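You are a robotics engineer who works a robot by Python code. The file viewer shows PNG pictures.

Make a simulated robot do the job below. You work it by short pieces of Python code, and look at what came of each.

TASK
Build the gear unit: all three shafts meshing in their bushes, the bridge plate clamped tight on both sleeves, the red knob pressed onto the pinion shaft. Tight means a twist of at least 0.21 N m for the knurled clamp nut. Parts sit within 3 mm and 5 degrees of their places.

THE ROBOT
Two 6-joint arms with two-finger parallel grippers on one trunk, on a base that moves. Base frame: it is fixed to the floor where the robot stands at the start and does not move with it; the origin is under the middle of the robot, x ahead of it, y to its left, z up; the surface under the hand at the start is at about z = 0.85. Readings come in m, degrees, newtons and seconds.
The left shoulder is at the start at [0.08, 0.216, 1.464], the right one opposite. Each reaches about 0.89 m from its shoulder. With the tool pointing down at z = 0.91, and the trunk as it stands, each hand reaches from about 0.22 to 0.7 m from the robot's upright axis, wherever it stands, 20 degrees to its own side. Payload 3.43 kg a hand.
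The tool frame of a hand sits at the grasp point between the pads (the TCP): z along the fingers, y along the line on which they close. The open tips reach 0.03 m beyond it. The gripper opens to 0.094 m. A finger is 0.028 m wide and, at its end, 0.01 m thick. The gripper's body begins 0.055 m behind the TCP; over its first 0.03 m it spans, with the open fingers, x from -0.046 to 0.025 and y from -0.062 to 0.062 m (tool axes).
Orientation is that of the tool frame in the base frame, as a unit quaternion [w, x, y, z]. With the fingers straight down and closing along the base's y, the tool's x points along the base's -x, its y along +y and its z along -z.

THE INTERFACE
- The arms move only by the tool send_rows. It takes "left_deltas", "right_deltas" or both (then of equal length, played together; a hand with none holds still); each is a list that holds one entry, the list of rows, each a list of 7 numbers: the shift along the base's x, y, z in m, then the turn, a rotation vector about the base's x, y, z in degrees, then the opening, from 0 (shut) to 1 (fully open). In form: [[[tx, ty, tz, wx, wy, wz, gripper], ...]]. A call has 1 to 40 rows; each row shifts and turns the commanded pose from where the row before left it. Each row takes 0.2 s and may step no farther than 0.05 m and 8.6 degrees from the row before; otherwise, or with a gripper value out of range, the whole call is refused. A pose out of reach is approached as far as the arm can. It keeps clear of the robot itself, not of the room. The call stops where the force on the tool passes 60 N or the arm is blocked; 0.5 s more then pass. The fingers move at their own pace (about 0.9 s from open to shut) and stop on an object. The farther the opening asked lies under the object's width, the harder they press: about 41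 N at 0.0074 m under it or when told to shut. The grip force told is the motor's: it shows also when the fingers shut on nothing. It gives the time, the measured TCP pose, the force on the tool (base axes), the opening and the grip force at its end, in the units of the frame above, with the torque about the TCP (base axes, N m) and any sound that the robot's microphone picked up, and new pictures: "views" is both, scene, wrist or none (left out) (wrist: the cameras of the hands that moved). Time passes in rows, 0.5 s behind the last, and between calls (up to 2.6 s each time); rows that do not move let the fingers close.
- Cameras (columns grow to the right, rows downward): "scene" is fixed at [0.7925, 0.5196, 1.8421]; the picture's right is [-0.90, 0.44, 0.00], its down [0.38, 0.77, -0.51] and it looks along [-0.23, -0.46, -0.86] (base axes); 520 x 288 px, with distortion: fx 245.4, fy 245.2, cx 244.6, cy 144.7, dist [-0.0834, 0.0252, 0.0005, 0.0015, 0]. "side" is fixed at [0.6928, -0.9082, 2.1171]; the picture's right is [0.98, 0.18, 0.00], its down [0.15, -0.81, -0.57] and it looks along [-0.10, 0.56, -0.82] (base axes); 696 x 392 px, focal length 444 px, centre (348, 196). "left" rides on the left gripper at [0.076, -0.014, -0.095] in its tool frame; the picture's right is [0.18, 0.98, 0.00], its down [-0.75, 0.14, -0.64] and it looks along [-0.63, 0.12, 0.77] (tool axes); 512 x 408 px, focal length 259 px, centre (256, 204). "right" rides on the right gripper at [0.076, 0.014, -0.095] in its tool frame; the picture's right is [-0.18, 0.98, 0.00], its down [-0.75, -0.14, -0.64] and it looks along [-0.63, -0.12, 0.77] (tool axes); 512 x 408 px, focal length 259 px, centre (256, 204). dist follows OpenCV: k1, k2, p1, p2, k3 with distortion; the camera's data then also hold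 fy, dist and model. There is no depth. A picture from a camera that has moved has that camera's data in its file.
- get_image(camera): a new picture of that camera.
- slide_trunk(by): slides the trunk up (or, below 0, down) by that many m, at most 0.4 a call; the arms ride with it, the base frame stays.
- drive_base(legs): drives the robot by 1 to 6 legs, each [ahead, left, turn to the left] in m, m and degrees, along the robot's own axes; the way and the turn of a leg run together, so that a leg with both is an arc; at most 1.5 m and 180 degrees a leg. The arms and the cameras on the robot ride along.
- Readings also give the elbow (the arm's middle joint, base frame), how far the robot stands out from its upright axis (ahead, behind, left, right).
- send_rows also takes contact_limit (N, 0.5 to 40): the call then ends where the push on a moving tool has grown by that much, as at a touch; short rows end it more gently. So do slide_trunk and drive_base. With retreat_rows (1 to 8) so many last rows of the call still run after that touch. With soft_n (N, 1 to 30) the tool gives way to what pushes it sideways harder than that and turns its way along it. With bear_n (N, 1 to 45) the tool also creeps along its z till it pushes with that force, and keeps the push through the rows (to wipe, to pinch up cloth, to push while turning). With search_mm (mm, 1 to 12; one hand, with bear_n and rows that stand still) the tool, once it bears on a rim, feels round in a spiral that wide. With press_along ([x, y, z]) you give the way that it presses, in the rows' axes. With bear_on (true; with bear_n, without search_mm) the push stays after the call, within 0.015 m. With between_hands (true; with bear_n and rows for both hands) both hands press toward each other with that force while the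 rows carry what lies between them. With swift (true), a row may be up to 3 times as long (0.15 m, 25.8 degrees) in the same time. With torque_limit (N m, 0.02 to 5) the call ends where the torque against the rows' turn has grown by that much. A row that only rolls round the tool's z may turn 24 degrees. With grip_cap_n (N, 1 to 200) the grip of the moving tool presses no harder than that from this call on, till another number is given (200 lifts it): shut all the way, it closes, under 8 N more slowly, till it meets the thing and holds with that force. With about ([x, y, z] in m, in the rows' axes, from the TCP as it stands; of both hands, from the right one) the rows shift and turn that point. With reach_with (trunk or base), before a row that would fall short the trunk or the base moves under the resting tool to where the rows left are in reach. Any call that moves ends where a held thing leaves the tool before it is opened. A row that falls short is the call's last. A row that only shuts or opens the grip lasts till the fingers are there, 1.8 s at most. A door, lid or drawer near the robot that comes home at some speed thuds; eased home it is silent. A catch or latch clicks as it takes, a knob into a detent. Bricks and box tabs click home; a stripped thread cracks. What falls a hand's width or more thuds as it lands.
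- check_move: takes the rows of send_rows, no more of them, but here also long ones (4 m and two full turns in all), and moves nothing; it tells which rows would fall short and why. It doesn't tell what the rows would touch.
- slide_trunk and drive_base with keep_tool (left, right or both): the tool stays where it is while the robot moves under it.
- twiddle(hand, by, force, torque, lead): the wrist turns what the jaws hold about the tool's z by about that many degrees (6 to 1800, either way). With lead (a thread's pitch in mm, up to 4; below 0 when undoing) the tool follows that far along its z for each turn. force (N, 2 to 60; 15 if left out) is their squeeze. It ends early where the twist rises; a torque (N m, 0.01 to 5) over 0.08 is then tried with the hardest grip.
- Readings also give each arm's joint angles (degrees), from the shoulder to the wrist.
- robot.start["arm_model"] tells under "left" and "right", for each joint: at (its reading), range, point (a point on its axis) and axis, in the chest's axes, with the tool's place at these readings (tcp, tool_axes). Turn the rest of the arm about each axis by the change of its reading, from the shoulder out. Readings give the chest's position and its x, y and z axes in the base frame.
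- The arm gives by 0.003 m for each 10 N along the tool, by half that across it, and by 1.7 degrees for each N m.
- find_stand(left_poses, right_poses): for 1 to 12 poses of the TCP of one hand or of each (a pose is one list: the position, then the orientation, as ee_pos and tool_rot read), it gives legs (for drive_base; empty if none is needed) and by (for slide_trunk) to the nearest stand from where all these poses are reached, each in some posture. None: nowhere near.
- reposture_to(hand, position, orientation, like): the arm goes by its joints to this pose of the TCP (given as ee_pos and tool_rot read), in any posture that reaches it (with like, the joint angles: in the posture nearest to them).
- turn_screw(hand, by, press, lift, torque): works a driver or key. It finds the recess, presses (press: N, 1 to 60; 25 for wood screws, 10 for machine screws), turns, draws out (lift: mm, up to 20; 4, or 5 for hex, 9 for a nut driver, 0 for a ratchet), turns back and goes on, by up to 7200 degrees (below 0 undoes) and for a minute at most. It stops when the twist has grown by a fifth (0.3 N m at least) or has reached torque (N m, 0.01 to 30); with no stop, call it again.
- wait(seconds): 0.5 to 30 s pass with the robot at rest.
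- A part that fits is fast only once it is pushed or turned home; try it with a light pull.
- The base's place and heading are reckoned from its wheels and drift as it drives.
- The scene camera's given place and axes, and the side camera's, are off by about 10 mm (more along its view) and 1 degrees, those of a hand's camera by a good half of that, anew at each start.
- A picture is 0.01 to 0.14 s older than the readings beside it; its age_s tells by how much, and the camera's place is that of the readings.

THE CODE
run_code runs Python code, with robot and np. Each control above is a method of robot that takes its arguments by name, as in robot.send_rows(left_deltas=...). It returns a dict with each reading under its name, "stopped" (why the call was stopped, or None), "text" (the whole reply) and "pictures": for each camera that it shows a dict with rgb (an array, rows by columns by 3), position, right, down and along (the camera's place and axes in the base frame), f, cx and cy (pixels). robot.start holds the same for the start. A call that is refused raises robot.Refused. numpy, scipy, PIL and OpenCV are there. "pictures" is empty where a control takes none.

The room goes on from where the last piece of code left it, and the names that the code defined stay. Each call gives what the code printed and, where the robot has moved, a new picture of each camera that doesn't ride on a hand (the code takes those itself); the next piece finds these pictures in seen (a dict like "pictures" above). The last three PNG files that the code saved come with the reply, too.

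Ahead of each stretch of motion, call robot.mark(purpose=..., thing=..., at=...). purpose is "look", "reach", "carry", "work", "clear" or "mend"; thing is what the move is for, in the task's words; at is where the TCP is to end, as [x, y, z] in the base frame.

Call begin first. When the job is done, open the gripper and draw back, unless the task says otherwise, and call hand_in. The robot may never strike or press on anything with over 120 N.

Request:
begin()

```text
The code runs in /workdir/runs/start0.
time_s: 0.0
left_ee_pos: [0.5399, 0.1607, 1.0001]
left_tool_rot: [0.001, 0.0, 1.0, 0.0]
left_wrist_force: [0.8, -0.6, 0.4]
left_wrist_torque: [-0.02, 0.0, -0.02]
left_width: 0.0941
left_finger_force: 0.0
left_joint angles: [-6.8, 18.8, 0.0, 91.0, 0.0, -109.8, 6.8]
left_elbow: [0.2309, 0.1974, 1.1354]
right_ee_pos: [0.458, -0.2548, 1.0004]
right_tool_rot: [-0.001, 0.0, 1.0, 0.0]
right_wrist_force: [0.9, 0.7, 0.3]
right_wrist_torque: [-0.02, 0.01, 0.02]
right_width: 0.0942
right_finger_force: 0.2
right_joint angles: [6.1, 6.0, 0.0, 108.4, 0.0, -114.5, -6.1]
right_elbow: [0.154, -0.2217, 1.1096]
trunk travel left (down, up): [-0.795, 0.045]
robot x, y, heading: [-0.0015, 0.0001, 0.1]
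stands out: [0.586, 0.332, 0.304, 0.318]
chest position: [0.0004, 0.0003, 1.4633]
chest axes: [[1.0, 0.0, -0.0002], [0.0, 1.0, 0.0], [0.0002, 0.0, 1.0]]
at 0 s; pictures: scene, side
```

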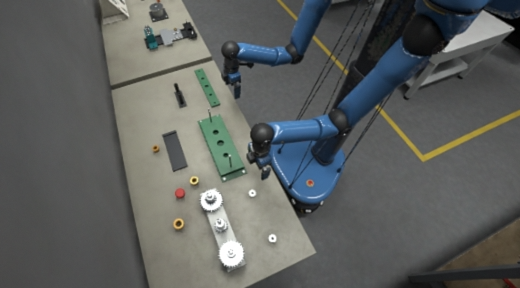

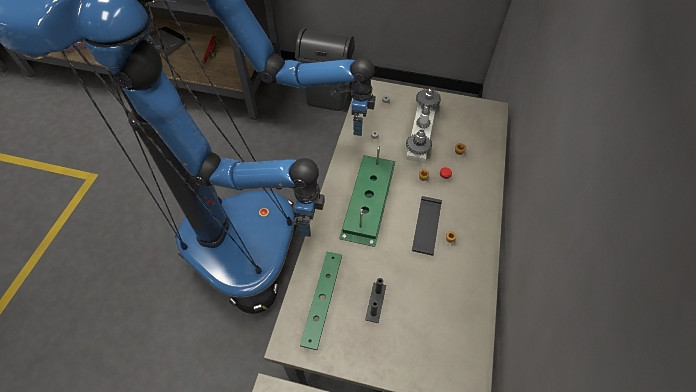

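```python
from PIL import Image
import cv2, json
print(robot.start.keys())
print(robot.start["text"])
P={}
for c in ["scene","side","left","right"]:
    r=robot.get_image(camera=c)
    p=r["pictures"][c]; P[c]=p
    print(c,{k:(v if k!='rgb' else v.shape) for k,v in p.items()})
def save(p,name,box=None,s=3):
    im=Image.fromarray(p["rgb"] if isinstance(p,dict) else p)
    if box: im=im.crop(box)
    im=im.resize((int(im.width*s),int(im.height*s)),Image.LANCZOS); im.save(name)
save(P["side"],"side.png",(260,70,520,370),4)
save(P["left"],"left.png",None,2)
save(P["right"],"right.png",None,2)
print(robot.start["arm_model"])
```

```text
dict_keys(['stopped', 'text', 'time_s', 'left_ee_pos', 'left_tool_rot', 'left_wrist_force', 'left_wrist_torque', 'left_width', 'left_finger_force', 'left_joint angles', 'left_elbow', 'right_ee_pos', 'right_tool_rot', 'right_wrist_force', 'right_wrist_torque', 'right_width', 'right_finger_force', 'right_joint angles', 'right_elbow', 'trunk travel left (down, up)', 'robot x, y, heading', 'stands out', 'chest position', 'chest axes', 'pictures', 'arm_model'])
time_s: 0.0
left_ee_pos: [0.5399, 0.1607, 1.0001]
left_tool_rot: [0.001, 0.0, 1.0, 0.0]
left_wrist_force: [0.8, -0.6, 0.4]
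left_wrist_torque: [-0.02, 0.0, -0.02]
left_width: 0.0941
left_finger_force: 0.0
left_joint angles: [-6.8, 18.8, 0.0, 91.0, 0.0, -109.8, 6.8]
left_elbow: [0.2309, 0.1974, 1.1354]
right_ee_pos: [0.458, -0.2548, 1.0004]
right_tool_rot: [-0.001, 0.0, 1.0, 0.0]
right_wrist_force: [0.9, 0.7, 0.3]
right_wrist_torque: [-0.02, 0.01, 0.02]
right_width: 0.0942
right_finger_force: 0.2
right_joint angles: [6.1, 6.0, 0.0, 108.4, 0.0, -114.5, -6.1]
right_elbow: [0.154, -0.2217, 1.1096]
trunk travel left (down, up): [-0.795, 0.045]
robot x, y, heading: [-0.0015, 0.0001, 0.1]
stands out: [0.586, 0.332, 0.304, 0.318]
chest position: [0.0004, 0.0003, 1.4633]
chest axes: [[1.0, 0.0, -0.0002], [0.0, 1.0, 0.0], [0.0002, 0.0, 1.0]]
scene {'position': array([0.7925, 0.5196, 1.8421]), 'right': array([-0.8976,  0.4408,  0.    ]), 'down': array([ 0.3779,  0.7695, -0.5148]), 'along': array([-0.2269, -0.4621, -0.8573]), 'f': 245.4, 'cx': 244.6, 'cy': 144.7, 'fy': 245.2, 'dist': array([-0.0834,  0.0252,  0.0005,  0.0015,  0.    ]), 'model': 'radial', 'age_s': 0.022, 'rgb': (288, 520, 3)}
side {'position': array([ 0.6928, -0.9082,  2.1171]), 'right': array([0.983 , 0.1838, 0.    ]), 'down': array([ 0.1516, -0.8109, -0.5652]), 'along': array([-0.1039,  0.5555, -0.825 ]), 'f': 443.6, 'cx': 348.0, 'cy': 196.0, 'age_s': 0.039, 'rgb': (392, 696, 3)}
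left {'position': array([0.4627, 0.1479, 1.0943]), 'right': array([-1.829e-01,  9.831e-01,  3.000e-04]), 'down': array([0.755 , 0.1402, 0.6405]), 'along': array([ 0.6297,  0.1173, -0.7679]), 'f': 258.8, 'cx': 256.0, 'cy': 204.0, 'age_s': 0.014, 'rgb': (408, 512, 3)}
right {'position': array([ 0.381 , -0.2417,  1.0956]), 'right': array([ 1.830e-01,  9.831e-01, -7.000e-04]), 'down': array([ 0.7544, -0.14  ,  0.6413]), 'along': array([ 0.6303, -0.1178, -0.7673]), 'f': 258.8, 'cx': 256.0, 'cy': 204.0, 'age_s': 0.037, 'rgb': (408, 512, 3)}
{'left': {'at': [-6.76, 18.76, 0.0, 91.02, 0.0, -109.78, 6.76], 'range': [[-107.0, 107.0], [-66.0, 124.0], [0.0, 0.0], [2.0, 147.0], [-164.0, 164.0], [-115.0, 115.0], [-172.0, 172.0]], 'point': [[0.0797, 0.2157, 0.1021], [0.0797, 0.2157, 0.0002], [0.1144, 0.2115, -0.1027], [0.2303, 0.1978, -0.331], [0.3377, 0.1851, -0.3314], [0.5395, 0.1611, -0.2583], [0.5395, 0.1611, -0.3283]], 'axis': [[-0.0002, 0.0, 1.0], [-0.1178, -0.993, 0.0], [0.0, 0.0, 0.0], [-0.1178, -0.993, 0.0], [-0.9344, 0.1108, -0.3387], [-0.1178, -0.993, 0.0], [-0.0002, 0.0, 1.0]], 'slides': [False, False, False, False, False, False, False], 'tcp': [0.5395, 0.1611, -0.4633], 'tool_axes': [[-1.0, 0.0, -0.0002], [0.0, 1.0, 0.0], [0.0002, 0.0, -1.0]]}, 'right': {'at': [6.06, 6.03, 0.0, 108.45, 0.0, -114.48, -6.06], 'range': [[-107.0, 107.0], [-66.0, 124.0], [0.0, 0.0], [2.0, 147.0], [-164.0, 164.0], [-115.0, 115.0], [-172.0, 172.0]], 'point': [[0.0797, -0.2156, 0.1021], [0.0797, -0.2156, 0.0002], [0.0911, -0.2168, -0.1079], [0.1542, -0.2235, -0.3563], [0.2615, -0.2349, -0.3478], [0.4569, -0.2556, -0.2583], [0.4569, -0.2556, -0.3283]], 'axis': [[0.0002, 0.0, -1.0], [-0.1055, -0.9944, 0.0], [0.0, 0.0, 0.0], [-0.1055, -0.9944, 0.0], [0.9049, -0.096, 0.4146], [-0.1055, -0.9944, 0.0001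], [0.0003, -0.0001, -1.0]], 'slides': [False, False, False, False, False, False, False], 'tcp': [0.4569, -0.2556, -0.4633], 'tool_axes': [[-1.0, -0.0001, -0.0003], [-0.0001, 1.0, -0.0001], [0.0003, -0.0001, -1.0]]}}
at 0 s; pictures: side.png, left.png, right.png
```

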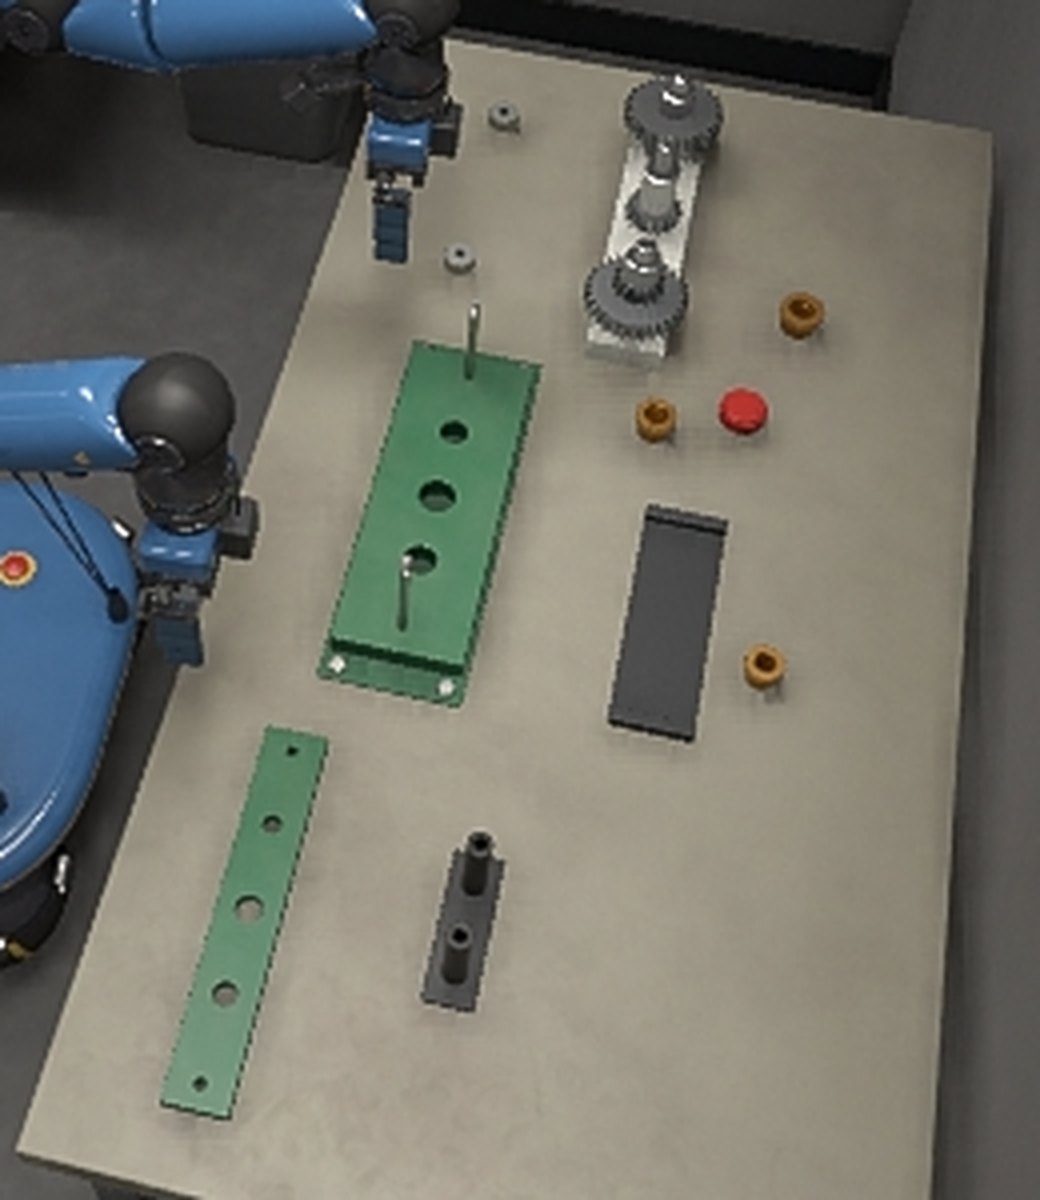

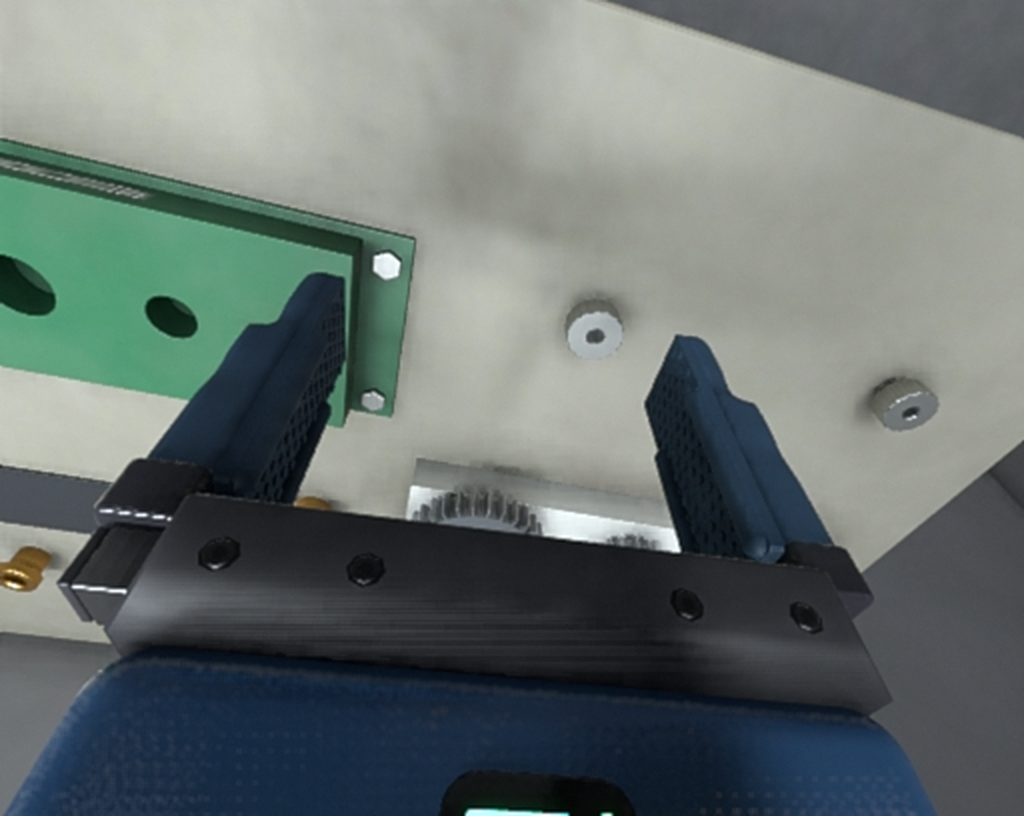

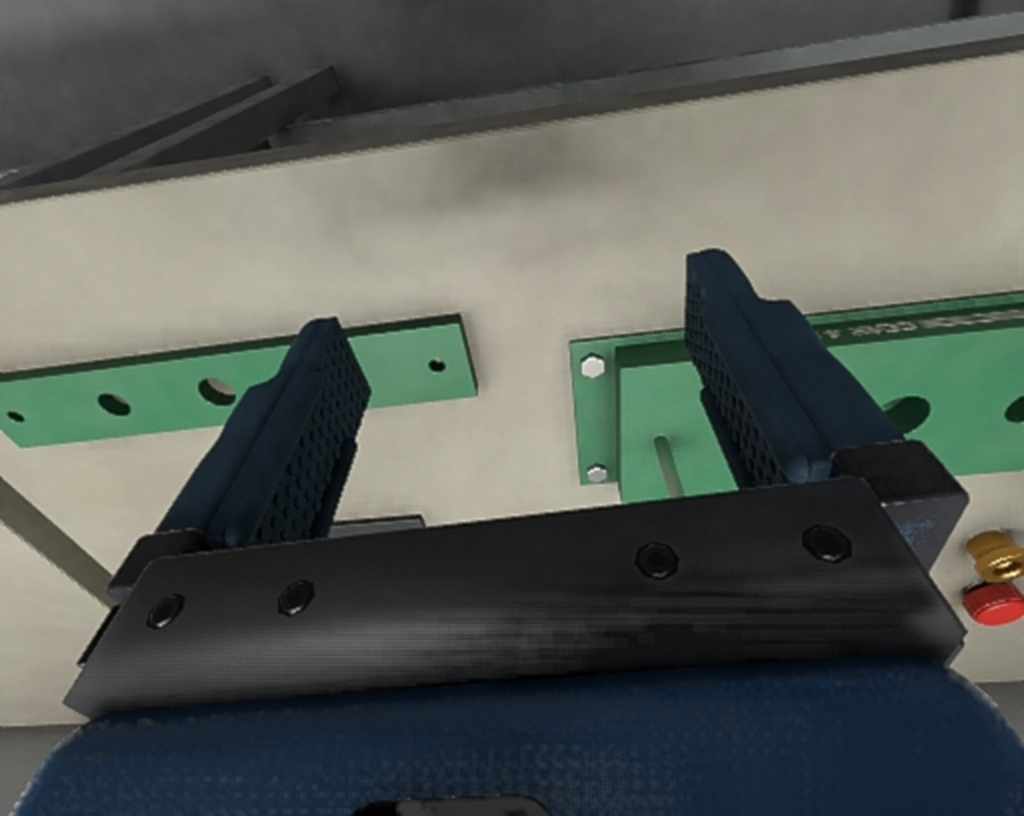

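```python
def avg(c,n=8):
    ims=[]
    for i in range(n):
        p=robot.get_image(camera=c)["pictures"][c]; ims.append(p["rgb"].astype(float))
    p=dict(p); p["rgb"]=np.clip(np.mean(ims,0)+0.5,0,255).astype(np.uint8); return p
for c in ["scene","side","left","right"]: P[c]=avg(c)
P0=dict(P)
save(P["scene"],"scene.png",(135,55,295,285),5)
save(P["side"],"side.png",(355,75,485,195),8)
save(P["side"],"side2.png",(290,170,480,360),5.5)
```

```text
at 0 s; pictures: scene.png, side.png, side2.png
```

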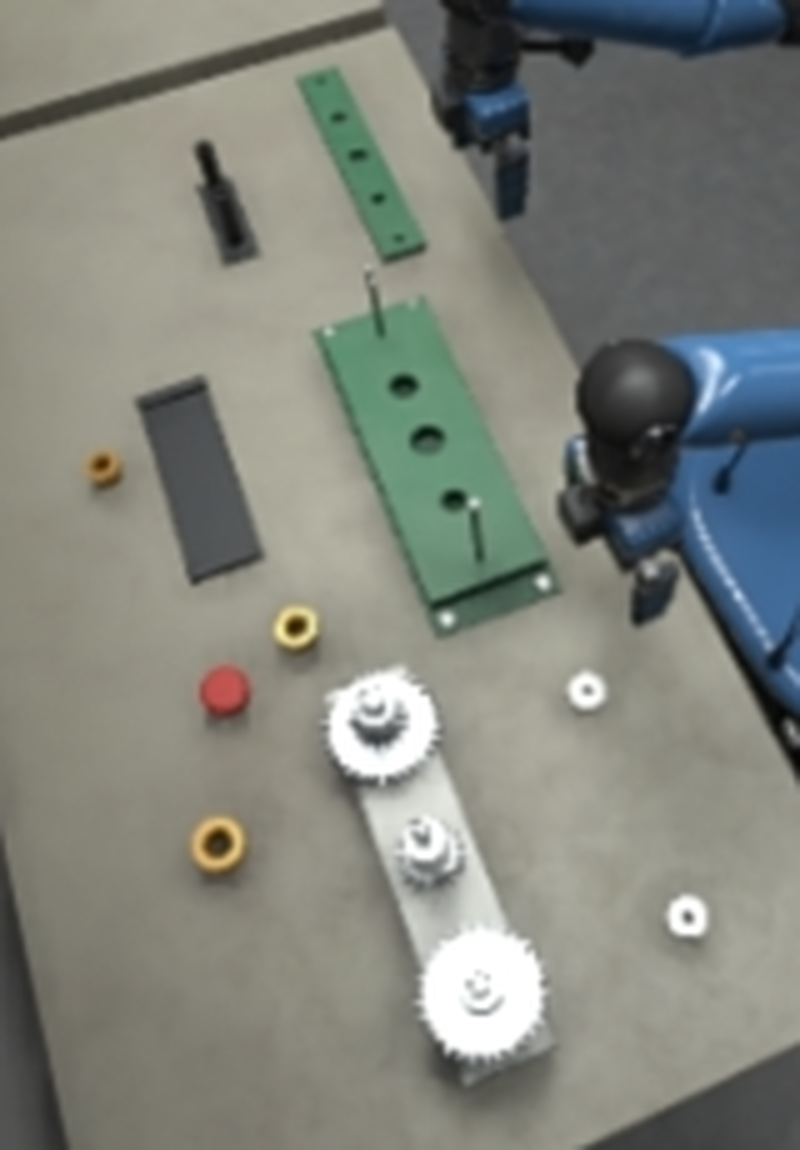

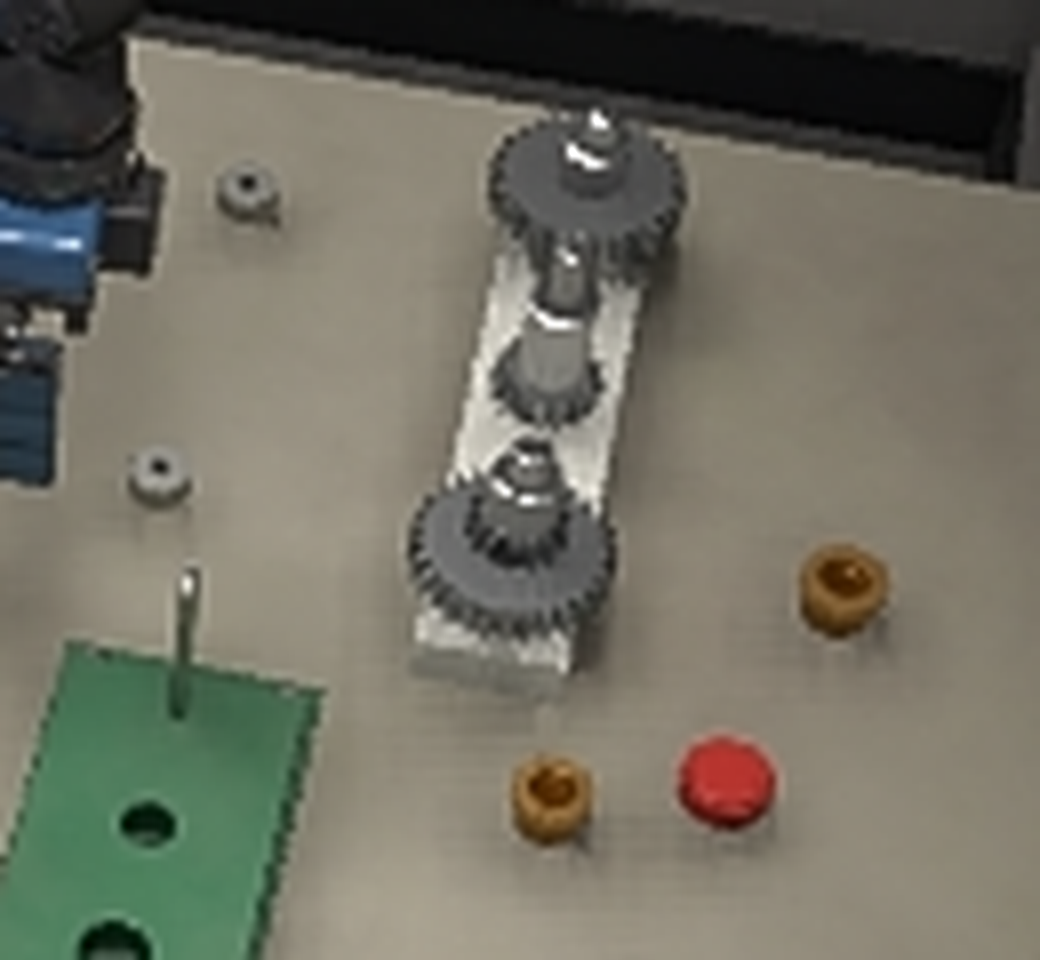

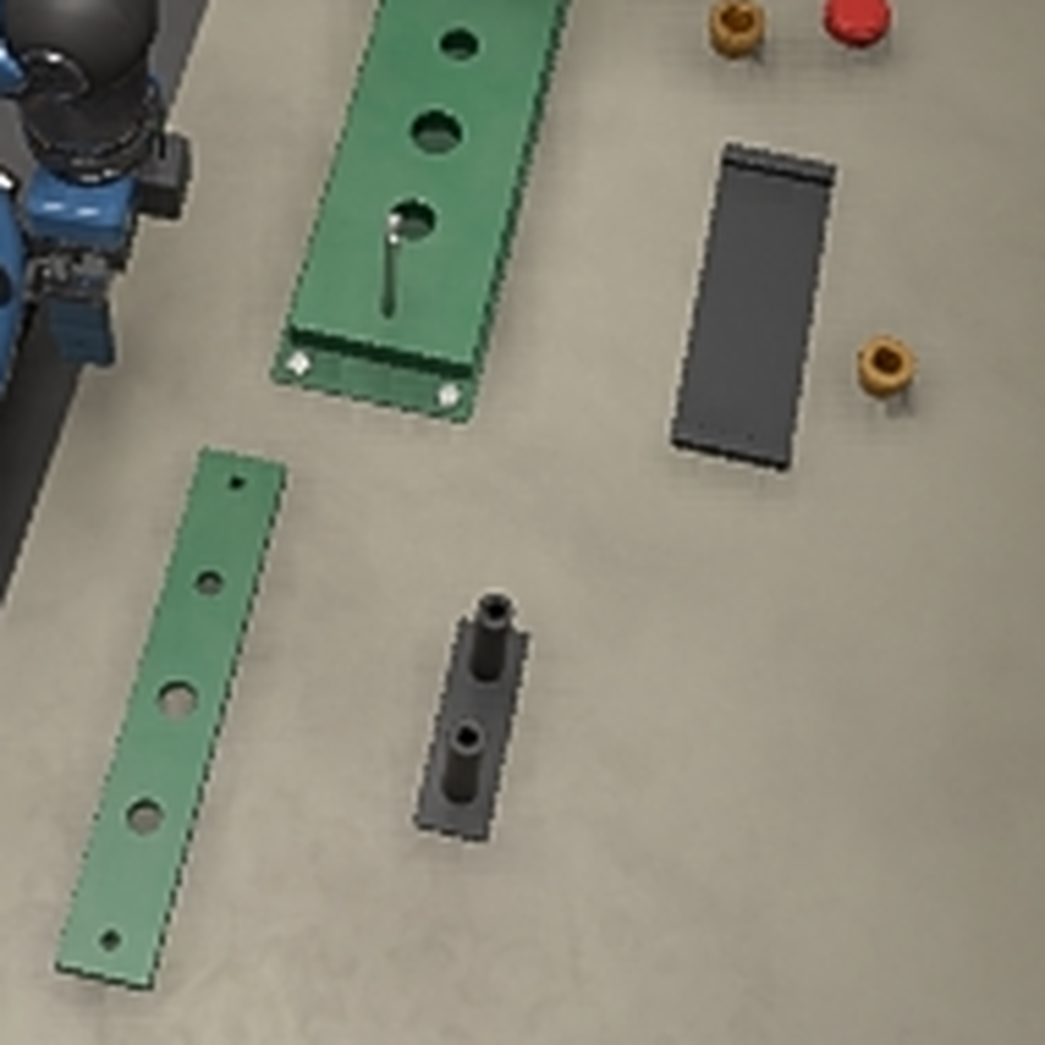

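```python
from scipy.spatial.transform import Rotation as Rot
from scipy.optimize import least_squares
from PIL import ImageDraw
np.set_printoptions(precision=4,suppress=True,linewidth=160)
def camR(p):
    R=np.array([p["right"],p["down"],p["along"]],float).T
    u,s,vt=np.linalg.svd(R); return u@vt
def Kof(p): return np.array([[p["f"],0,p["cx"]],[0,p.get("fy",p["f"]),p["cy"]],[0,0,1.]])
def ray(p,uv):
    uv=np.array(uv,float).reshape(-1,1,2)
    n=cv2.undistortPoints(uv,Kof(p),np.array(p.get("dist",np.zeros(5)),float)).reshape(-1,2)
    d=np.c_[n,np.ones(len(n))]@camR(p).T
    return d/np.linalg.norm(d,axis=1,keepdims=True)
def onz(p,uv,z):
    d=ray(p,uv); o=np.array(p["position"]); t=(z-o[2])/d[:,2]
    r=o+d*t[:,None]
    return r[0] if np.ndim(uv)==1 else r
def proj(p,X):
    X=np.array(X,float); one=X.ndim==1
    Xc=(X.reshape(-1,3)-p["position"])@camR(p)
    x=Xc[:,0]/Xc[:,2]; y=Xc[:,1]/Xc[:,2]
    if "dist" in p:
        k1,k2,p1,p2,k3=p["dist"]; r2=x*x+y*y; c=1+k1*r2+k2*r2**2+k3*r2**3
        x,y=x*c+2*p1*x*y+p2*(r2+2*x*x), y*c+p1*(r2+2*y*y)+2*p2*x*y
    uv=np.c_[p["f"]*x+p["cx"],p.get("fy",p["f"])*y+p["cy"]]
    return uv[0] if one else uv
def tri(obs):
    A=np.zeros((3,3));b=np.zeros(3)
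    for p,uv in obs:
        d=ray(p,uv)[0]; M=np.eye(3)-np.outer(d,d); A+=M; b+=M@p["position"]
    X=np.linalg.solve(A,b); return X,[np.round(proj(p,X)-np.array(uv),1) for p,uv in obs]
# continuous pixel coords (pixel edge =0) from enlarged pictures
sd=lambda x,y:(260+x/4,70+y/4)
sc=lambda x,y:(135+x/5,55+y/5)
lf=lambda x,y:(x/2,y/2)
F={
"boreS":dict(side=sd(453.5,431.5),scene=sc(454,499),left=lf(171,316)),
"boreL":dict(side=sd(437,495.5),scene=sc(427,438)),
"boreM":dict(side=sd(419,559),scene=sc(403,385)),
"studLtop":dict(side=sd(475,308),scene=sc(474,502)),
"studLbot":dict(side=sd(469,378),scene=sc(480,561)),
"studRtop":dict(side=sd(406,560),scene=sc(369,271)),
"studRbot":dict(side=sd(402,629),scene=sc(381,335),right=lf(661,440)),
"boltRn":dict(side=sd(337,664),scene=sc(414,304),right=lf(592,366)),
"boltRf":dict(side=sd(446,688),scene=sc(329,331),right=lf(597,473)),
"boltLn":dict(scene=sc(543,582),left=lf(386,265)),
"boltLf":dict(scene=sc(447,620),left=lf(373,400)),
"nut1":dict(side=sd(459.5,254),scene=sc(587,691),left=lf(595,336)),
"nut2":dict(side=sd(504,112),scene=sc(688,917),left=lf(911,413)),
"bushA":dict(side=sd(656,413),scene=sc(296,626)),
"bushB":dict(side=sd(802,309),scene=sc(218,843)),
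"bushC":dict(side=sd(764,661),scene=sc(102,464),left=lf(17,578)),
"knob":dict(side=sd(744,407),scene=sc(225,689)),
"sl1":dict(side=sd(480,844),scene=sc(228,203)),
"sl2":dict(side=sd(459,936),scene=sc(204,148)),
"ph1":dict(side=sd(292,751),scene=sc(399,238),right=lf(437,365)),
"ph2":dict(side=sd(272,824),scene=sc(378,198)),
"ph3":dict(side=sd(249,909),scene=sc(358,155),right=lf(217,391)),
"ph4":dict(side=sd(225,993),scene=sc(338,118),right=lf(114,405)),
"ph5":dict(side=sd(200,1083),scene=sc(321,80),right=lf(16,416)),
"shC":dict(side=sd(646,247),scene=sc(372,700)),
"shP":dict(side=sd(666,140),scene=sc(421,830)),
"shO":dict(side=sd(679,80),scene=sc(478,985)),
}
for k,v in F.items():
    X,e=tri([(P[c],uv) for c,uv in v.items()]); print(k,X,e)
```

```text
boreS [0.6204 0.0115 0.8775] [array([2.8, 1.9]), array([ 3.3, -1.1]), array([1.7, 5.7])]
boreL [ 0.6197 -0.0569  0.8822] [array([3.8, 1.1]), array([ 2.7, -1.1])]
boreM [ 0.6159 -0.1219  0.8809] [array([4.1, 1.2]), array([ 2.8, -1.1])]
studLtop [0.6266 0.0725 0.9776] [array([3.5, 1. ]), array([ 2.8, -1.2])]
studLbot [0.6274 0.0766 0.878 ] [array([3.6, 1. ]), array([ 2.8, -1.2])]
studRtop [ 0.6127 -0.1863  0.9777] [array([4.3, 1.3]), array([ 2.8, -1.1])]
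studRbot [ 0.6108 -0.1903  0.8719] [array([3.4, 2.5]), array([ 2.9, -0.8]), array([2.8, 2.9])]
boltRn [ 0.5625 -0.2243  0.8553] [array([3. , 2.9]), array([ 2.9, -0.9]), array([4. , 3.9])]
boltRf [ 0.6527 -0.2291  0.8554] [array([3.2, 2.8]), array([ 2.9, -0.7]), array([3. , 3.5])]
boltLn [0.5913 0.1022 0.8348] [array([0.2, 0.3]), array([-1.5,  0.4])]
boltLf [0.6843 0.0978 0.8364] [array([0.1, 0.1]), array([-0.6,  0.2])]
nut1 [0.5953 0.2199 0.8716] [array([2.9, 2.3]), array([ 3. , -1.7]), array([4.3, 4.1])]
nut2 [0.611  0.4157 0.8703] [array([2.8, 2.6]), array([ 2.8, -1.3]), array([6.3, 2.8])]
bushA [0.7937 0.0664 0.8827] [array([3.7, 0.6]), array([ 2.9, -1.1])]
bushB [0.913  0.2108 0.8836] [array([3.4, 0.2]), array([ 3. , -1.1])]
bushC [ 0.8983 -0.1659  0.8718] [array([2.9, 2.4]), array([ 3.5, -0.5]), array([1.4, 5.3])]
knob [0.8681 0.0915 0.8783] [array([3.3, 0.3]), array([ 2.7, -1. ])]
sl1 [ 0.6992 -0.3787  0.9199] [array([3.9, 0.9]), array([ 2.2, -0.7])]
sl2 [ 0.6968 -0.4537  0.9296] [array([4.8, 1.2]), array([ 2.5, -0.8])]
ph1 [ 0.5428 -0.3093  0.8601] [array([3. , 2.9]), array([ 2.9, -1.1]), array([4.8, 4.1])]
ph2 [ 0.5441 -0.3684  0.8643] [array([4.6, 1.5]), array([ 2.5, -1.1])]
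ph3 [ 0.5373 -0.4405  0.8603] [array([3.1, 2.6]), array([ 2.8, -1.1]), array([4.9, 4.1])]
ph4 [ 0.5352 -0.5052  0.8606] [array([3.7, 2.6]), array([ 3. , -1.2]), array([5.6, 3.6])]
ph5 [ 0.5319 -0.5705  0.8608] [array([3.7, 2.5]), array([ 2.8, -0.9]), array([4.5, 3.7])]
shC [0.7625 0.1849 0.9617] [array([3.5, 0.6]), array([ 3.1, -1.2])]
shP [0.7677 0.2959 0.9848] [array([3.5, 0.6]), array([ 3.4, -1.4])]
shO [0.7743 0.4021 0.9622] [array([3.4, 0.5]), array([ 3.5, -1.6])]
at 0 s; pictures: none, as the robot has not moved
```

```python
save(P["right"],"a.png",(0,0,512,130),2.5)
save(P["side"],"b.png",(150,130,370,392),4)
save(P["scene"],"c.png",(220,90,380,288),5)
for uv in [(330,70),(265,80)]: print("foot",onz(P["right"],lf(*uv),0.0))
for z in [0.1,0.15,0.2,0.25,0.3,0.8]:
    print(z,onz(P["right"],[lf(285,128),lf(1020,13),lf(1020,50)],z).ravel())
print("edge",onz(P["right"],[lf(0,203),lf(1020,55)],0.85))
Q=[0,0,1,0]
print(robot.find_stand(left_poses=[[0.913,0.21,0.885]+Q,[0.62,-0.057,1.03]+Q,[0.6,0.22,0.88]+Q],right_poses=[[0.898,-0.166,0.885]+Q,[0.537,-0.44,0.88]+Q,[0.62,-0.057,1.03]+Q])["text"])
```

```text
foot [ 0.4488 -0.5855  0.    ]
foot [ 0.4416 -0.707   0.    ]
0.1 [ 0.5079 -0.6647  0.1     0.5665  0.5136  0.1     0.6178  0.534   0.1   ]
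0.15 [ 0.5015 -0.6435  0.15    0.5571  0.4757  0.15    0.6059  0.495   0.15  ]
0.2 [ 0.4952 -0.6222  0.2     0.5478  0.4377  0.2     0.594   0.456   0.2   ]
0.25 [ 0.4888 -0.601   0.25    0.5385  0.3998  0.25    0.5821  0.4171  0.25  ]
0.3 [ 0.4824 -0.5797  0.3     0.5292  0.3619  0.3     0.5702  0.3781  0.3   ]
0.8 [ 0.4187 -0.3673  0.8     0.4361 -0.0174  0.8     0.4513 -0.0114  0.8   ]
edge [[ 0.4172 -0.4907  0.85  ]
 [ 0.4412 -0.0496  0.85  ]]
legs: None
by: None
at 0 s; pictures: scene, side, a.png, b.png, c.png
```

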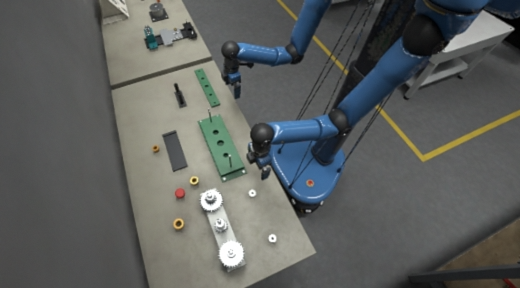

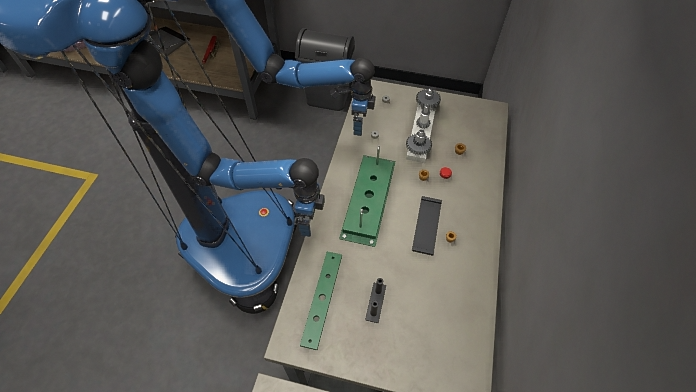

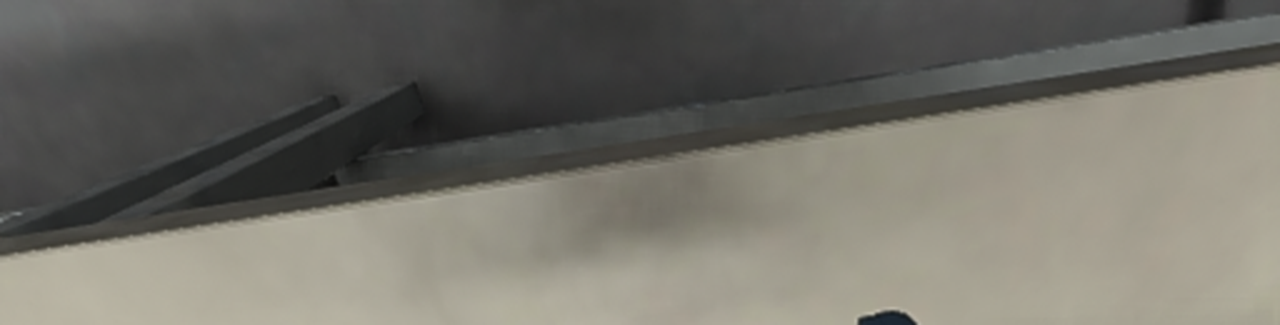

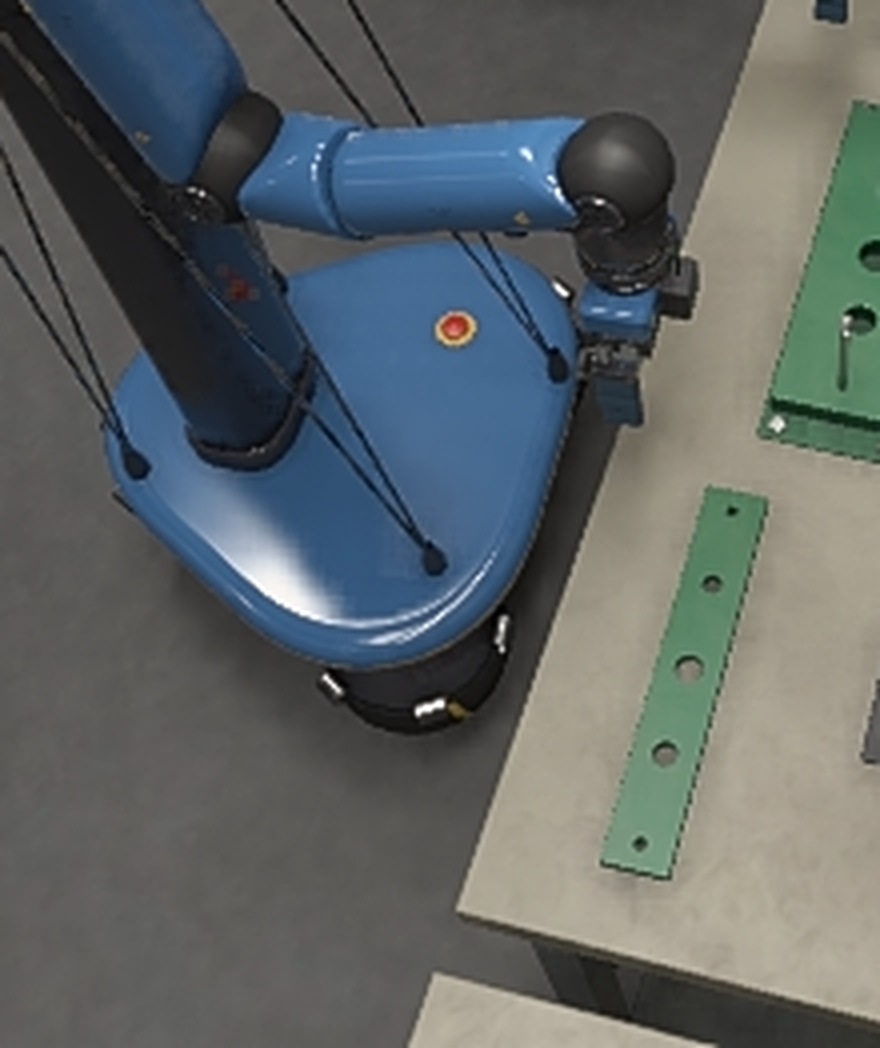

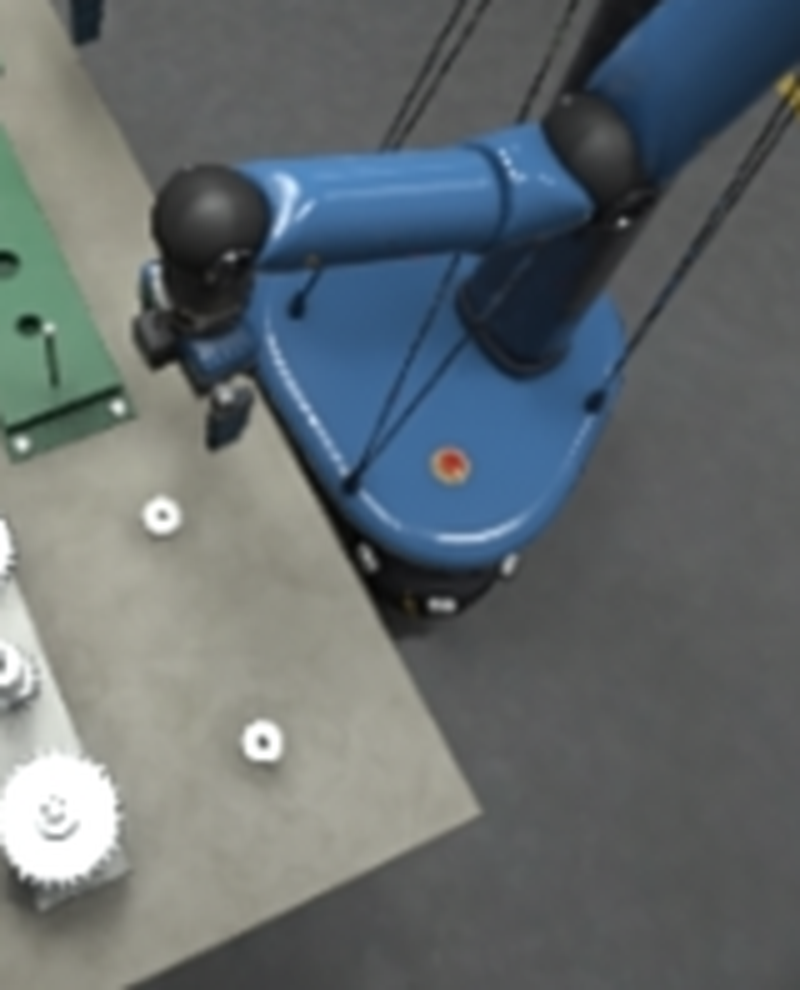

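```python
def crop(p,box,s,name=None,grid=10,pts=None,gamma=1.0):
    rgb=p["rgb"] if isinstance(p,dict) else p
    if gamma!=1: rgb=(255*(rgb/255.)**gamma).astype(np.uint8)
    im=Image.fromarray(rgb).crop(box); im=im.resize((int(im.width*s),int(im.height*s)),Image.BICUBIC)
    d=ImageDraw.Draw(im)
    if grid:
        for x in range(int(np.ceil(box[0]/grid))*grid,box[2],grid):
            d.line([((x-box[0])*s,0),((x-box[0])*s,6)],fill=(255,255,0)); d.text(((x-box[0])*s+2,6),str(x),fill=(255,255,0))
        for y in range(int(np.ceil(box[1]/grid))*grid,box[3],grid):
            d.line([(0,(y-box[1])*s),(6,(y-box[1])*s)],fill=(255,255,0)); d.text((8,(y-box[1])*s-4),str(y),fill=(255,255,0))
    if pts is not None:
        for u,v in np.array(pts).reshape(-1,2):
            x,y=(u-box[0])*s,(v-box[1])*s; d.ellipse([x-1.5,y-1.5,x+1.5,y+1.5],fill=(255,0,0))
    if name: im.save(name)
    return im
def hcat(ims,name):
    W=sum(i.width for i in ims);H=max(i.height for i in ims); o=Image.new("RGB",(W,H)); x=0
    for i in ims: o.paste(i,(x,0)); x+=i.width
    o.save(name)
b=lambda x,y:(150+x/4,130+y/4); c_=lambda x,y:(220+x/5,90+y/5)
print(tri([(P["side"],b(455,328)),(P["scene"],c_(451,465))]))
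print(tri([(P["side"],b(557,367)),(P["scene"],c_(352,482))]))
print(tri([(P["side"],b(434,560)),(P["scene"],c_(297,308))]))
print(tri([(P["side"],b(562,290)),(P["scene"],c_(367,558))]))
for z in [0.05,0.15,0.25,0.3]: print(z,onz(P["side"],[b(584,390),b(512,630),b(545,520)],z).ravel())
def fingerpts(w):
    return np.array([[x,s*w/2,0.03] for s in(-1,1) for x in(-0.014,0,0.014)]+[[x,s*w/2,0.0] for s in(-1,1) for x in(-0.014,0.014)])
def qR(q): return Rot.from_quat([q[1],q[2],q[3],q[0]]).as_matrix()
S=robot.start
for h,boxes in [("left",[(100,120,190,260),(310,155,400,295)]),("right",[(110,145,200,285),(330,110,420,250)])]:
    X=np.array(S[h+"_ee_pos"])+fingerpts(0.094)@qR(S[h+"_tool_rot"]).T
    hcat([crop(P[h],bx,7,pts=proj(P[h],X),gamma=0.6) for bx in boxes],h+".png")
```

```text
(array([0.094 , 0.1507, 0.285 ]), [array([3.4, 1.6]), array([ 2.4, -1.2])])
(array([0.2331, 0.1144, 0.2966]), [array([3.5, 1.5]), array([ 2.4, -1.1])])
(array([ 0.1624, -0.1524,  0.2933]), [array([3.8, 1.6]), array([ 2.3, -1.1])])
(array([0.2418, 0.2135, 0.3008]), [array([9. , 3.4]), array([ 6.4, -3.3])])
0.05 [ 0.195   0.2301  0.05    0.1928 -0.1195  0.05    0.1938  0.0335  0.05  ]
0.15 [ 0.219   0.1751  0.15    0.217  -0.1576  0.15    0.2179 -0.0121  0.15  ]
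0.25 [ 0.2431  0.12    0.25    0.2412 -0.1958  0.25    0.2421 -0.0577  0.25  ]
0.3 [ 0.2552  0.0925  0.3     0.2533 -0.2148  0.3     0.2541 -0.0804  0.3   ]
at 0 s; pictures: left.png, right.png
```

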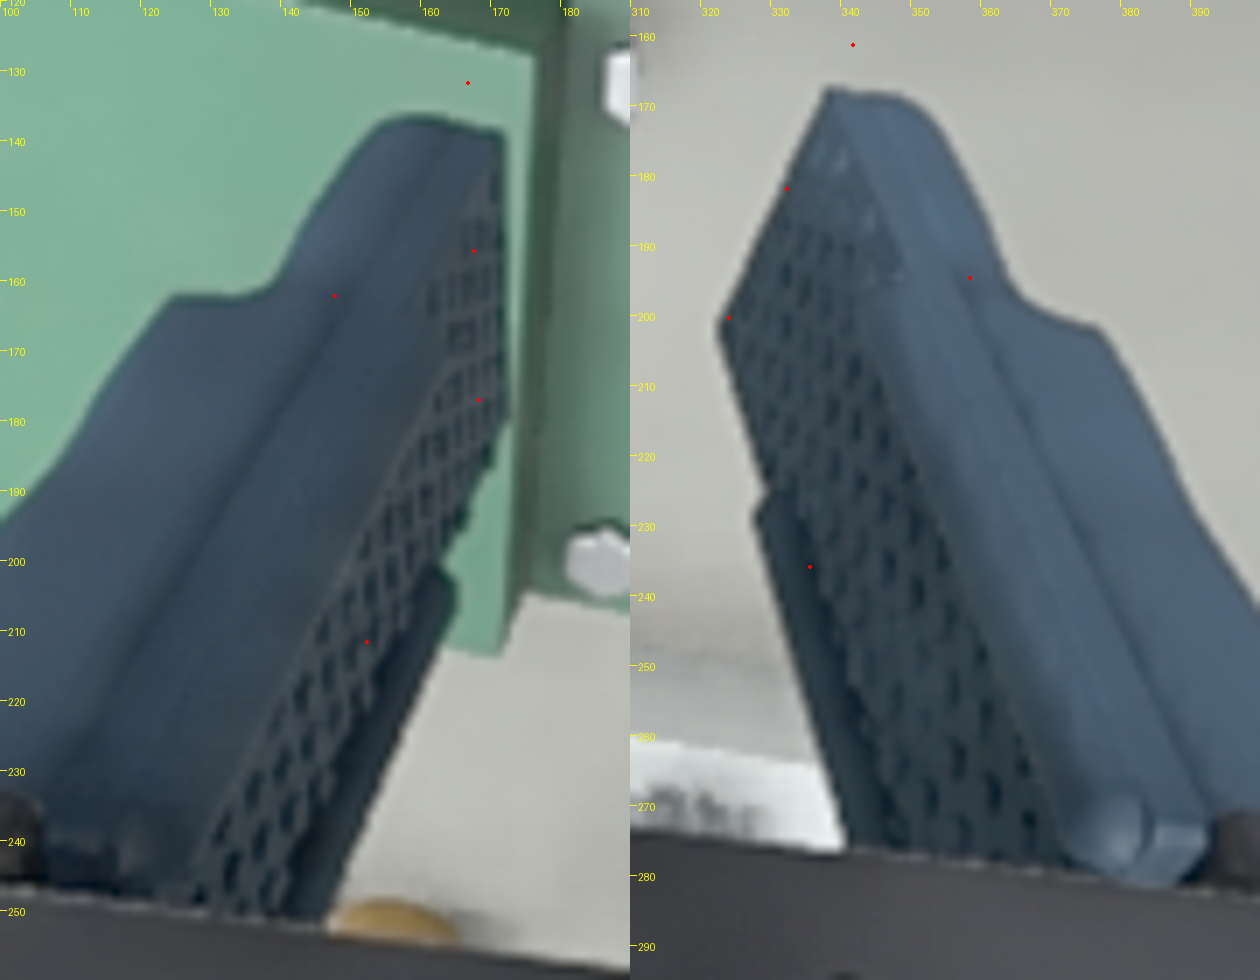

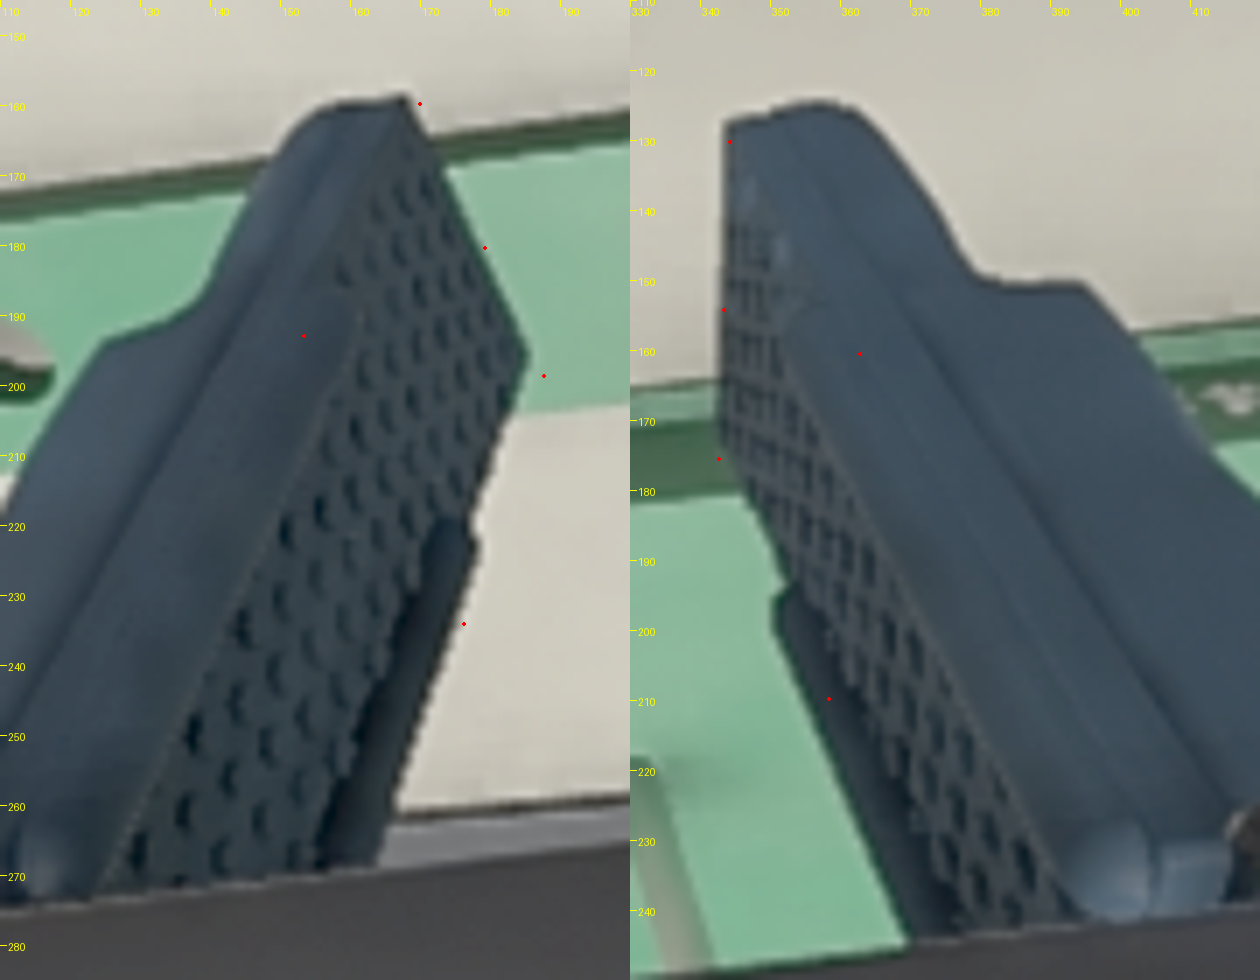

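```python
R0=qR([0,0,1,0])
def Ryaw(a): return Rot.from_euler("z",a,degrees=True).as_matrix()@R0
def yawof(R): 
    M=R@R0.T; return np.degrees(np.arctan2(M[1,0],M[0,0]))
def tiltof(R): return np.degrees(np.array([R[0,2],R[1,2]]))
last=dict(robot.start); GR={"left":1.0,"right":1.0}
def upd(r,show=True,hands=("left","right")):
    global last
    for k,v in r.items():
        if k not in("pictures",): last[k]=v
    if show:
        print("t",r.get("time_s"),"stopped:",r.get("stopped"),"chest",r.get("chest position"))
        for h in hands:
            if h+"_ee_pos" in r:
                R=qR(r[h+"_tool_rot"])
                print(" ",h,r[h+"_ee_pos"],"yaw %.1f"%yawof(R),"tilt",np.round(tiltof(R),2),"w",r[h+"_width"],"gf",r[h+"_finger_force"],"F",r[h+"_wrist_force"],"T",r[h+"_wrist_torque"],"q",r.get(h+"_joint angles"))
        known=("time_s","left_","right_","trunk travel","robot x","stands out","chest ")
        for l in r["text"].split("\n"):
            if not l.startswith(known) and l.strip(): print("  |",l)
    return r
def pose(h): return np.array(last[h+"_ee_pos"],float),qR(last[h+"_tool_rot"])
def smoothpath(pts,rad):
    pts=[np.array(p,float) for p in pts]; out=[pts[0]]
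    for i in range(1,len(pts)-1):
        a,b,c=pts[i-1:i+2]; la,lc=np.linalg.norm(b-a),np.linalg.norm(c-b)
        ra=min(rad,la*(0.5 if i>1 else 0.7)); rc=min(rad,lc*(0.5 if i<len(pts)-2 else 0.7))
        p,q=b+(a-b)/max(la,1e-9)*ra,b+(c-b)/max(lc,1e-9)*rc
        for t in np.linspace(0,1,12): out.append((1-t)**2*p+2*t*(1-t)*b+t*t*q)
    out.append(pts[-1]); out=np.array(out)
    s=np.r_[0,np.cumsum(np.linalg.norm(np.diff(out,axis=0),axis=1))]
    return out,s
def prof(n):
    t=(np.arange(n)+0.5)/n; v=np.minimum(1,np.minimum(t,1-t)/0.28)+0.08
    return np.r_[0,np.cumsum(v)]/v.sum()
def plan(h,pts,yaw=None,R=None,g=None,rad=0.04,step=0.036,rw=(0,1),gw=(0,1),n=None,p0=None):
    p,Rc=pose(h) if p0 is None else p0
    path,s=smoothpath([p]+list(pts),rad)
    Rt=R if R is not None else (Ryaw(yaw) if yaw is not None else Rc)
    rv=Rot.from_matrix(Rt@Rc.T).as_rotvec(degrees=True)
    g0=GR[h]; g=g0 if g is None else g
    def build(n):
        u=prof(n); X=np.array([np.interp(u*s[-1],s,path[:,k]) for k in range(3)]).T if s[-1]>1e-9 else np.tile(p,(n+1,1))
        a=np.clip((u-rw[0])/(rw[1]-rw[0]),0,1); b=np.clip((u-gw[0])/(gw[1]-gw[0]),0,1)
        return np.c_[np.diff(X,axis=0),np.diff(a)[:,None]*rv,(g0+(g-g0)*b)[1:]]
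    if n: return build(n)
    for n in range(2,41):
        rows=build(n)
        if np.linalg.norm(rows[:,:3],axis=1).max()<=step and np.linalg.norm(rows[:,3:6],axis=1).max()<=8.3: break
    return rows
def rowsfor(left=None,right=None):
    spec={h:s for h,s in(("left",left),("right",right)) if s}
    n=max(len(plan(h,**s)) for h,s in spec.items())
    return {h+"_deltas":[plan(h,**{**s,"n":n}).tolist()] for h,s in spec.items()}
def go(left=None,right=None,check=True,**kw):
    a=rowsfor(left,right)
    r=robot.send_rows(**a,**kw)
    for k,v in a.items(): GR[k[:-7]]=v[0][-1][6]
    return upd(r,hands=[k[:-7] for k in a])
def chk(left=None,right=None): print(robot.check_move(**rowsfor(left,right))["text"])
V={}
def snap(name,h,n=4):
    p=avg(h,n)
    if h in("left","right"):
        p["tcp"],p["Rt"]=pose(h); p["w"]=last[h+"_width"]
    p["cam"]=h; p["epoch"]=EPOCH; V[name]=p; return p
EPOCH=0
for c in P0:
    p=dict(P0[c]); p["cam"]=c; p["epoch"]=0
    if c in("left","right"): p["tcp"],p["Rt"]=pose(c); p["w"]=last[c+"_width"]
    V[c[0:2]+"0" if c in("scene","side") else c[0].upper()+"0"]=p
print(V.keys())
Lm=dict(pts=[[0.60,0.185,1.035],[0.66,0.21,1.05]],yaw=0); Rm=dict(pts=[[0.54,-0.22,1.025],[0.645,-0.166,1.05]],yaw=0)
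chk(Lm,Rm)
```

```text
dict_keys(['sc0', 'si0', 'L0', 'R0'])
every row is in reach
at 0 s; pictures: scene, side
```

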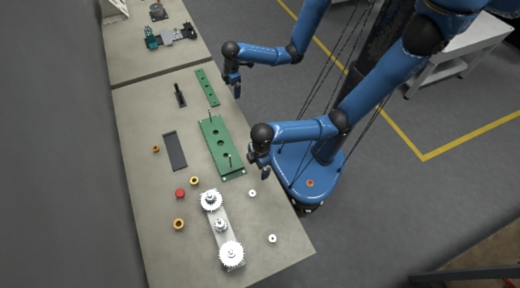

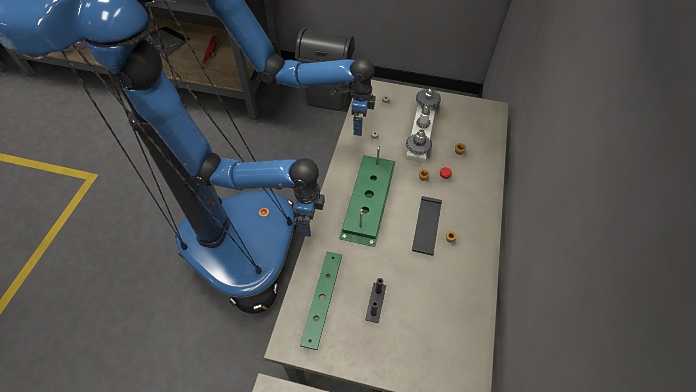

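```python
robot.mark(purpose="reach",thing="bushes",at=[0.90,0.21,1.05])
go(Lm,Rm)
snap("L1","left");snap("R1","right");snap("sc1","scene");snap("si1","side")
save(V["L1"],"left.png",(0,0,512,300),2.5);save(V["R1"],"right.png",(0,0,512,300),2.5)
```

```text
t 2.1 stopped: None chest [0.0003, 0.0002, 1.4633]
  left [0.6584, 0.2104, 1.0504] yaw 0.0 tilt [0. 0.] w 0.0941 gf 0.1 F [-0.4, -0.5, 0.5] T [-0.03, 0.04, 0.01] q [-0.6, 40.5, 0.0, 64.0, 0.0, -104.6, 0.6]
  right [0.6464, -0.1684, 1.0509] yaw 0.0 tilt [-0.11  0.  ] w 0.0942 gf 0.2 F [0.1, 0.6, -0.9] T [-0.01, -0.02, 0.0] q [-4.8, 37.9, 0.0, 68.6, 0.0, -106.6, 4.8]
  | left joints allow a turn about the tool's z of: [170.0, -170.0]
  | right joints allow a turn about the tool's z of: [160.0, -170.0]
at 2 s; pictures: scene, side, left.png, right.png
```

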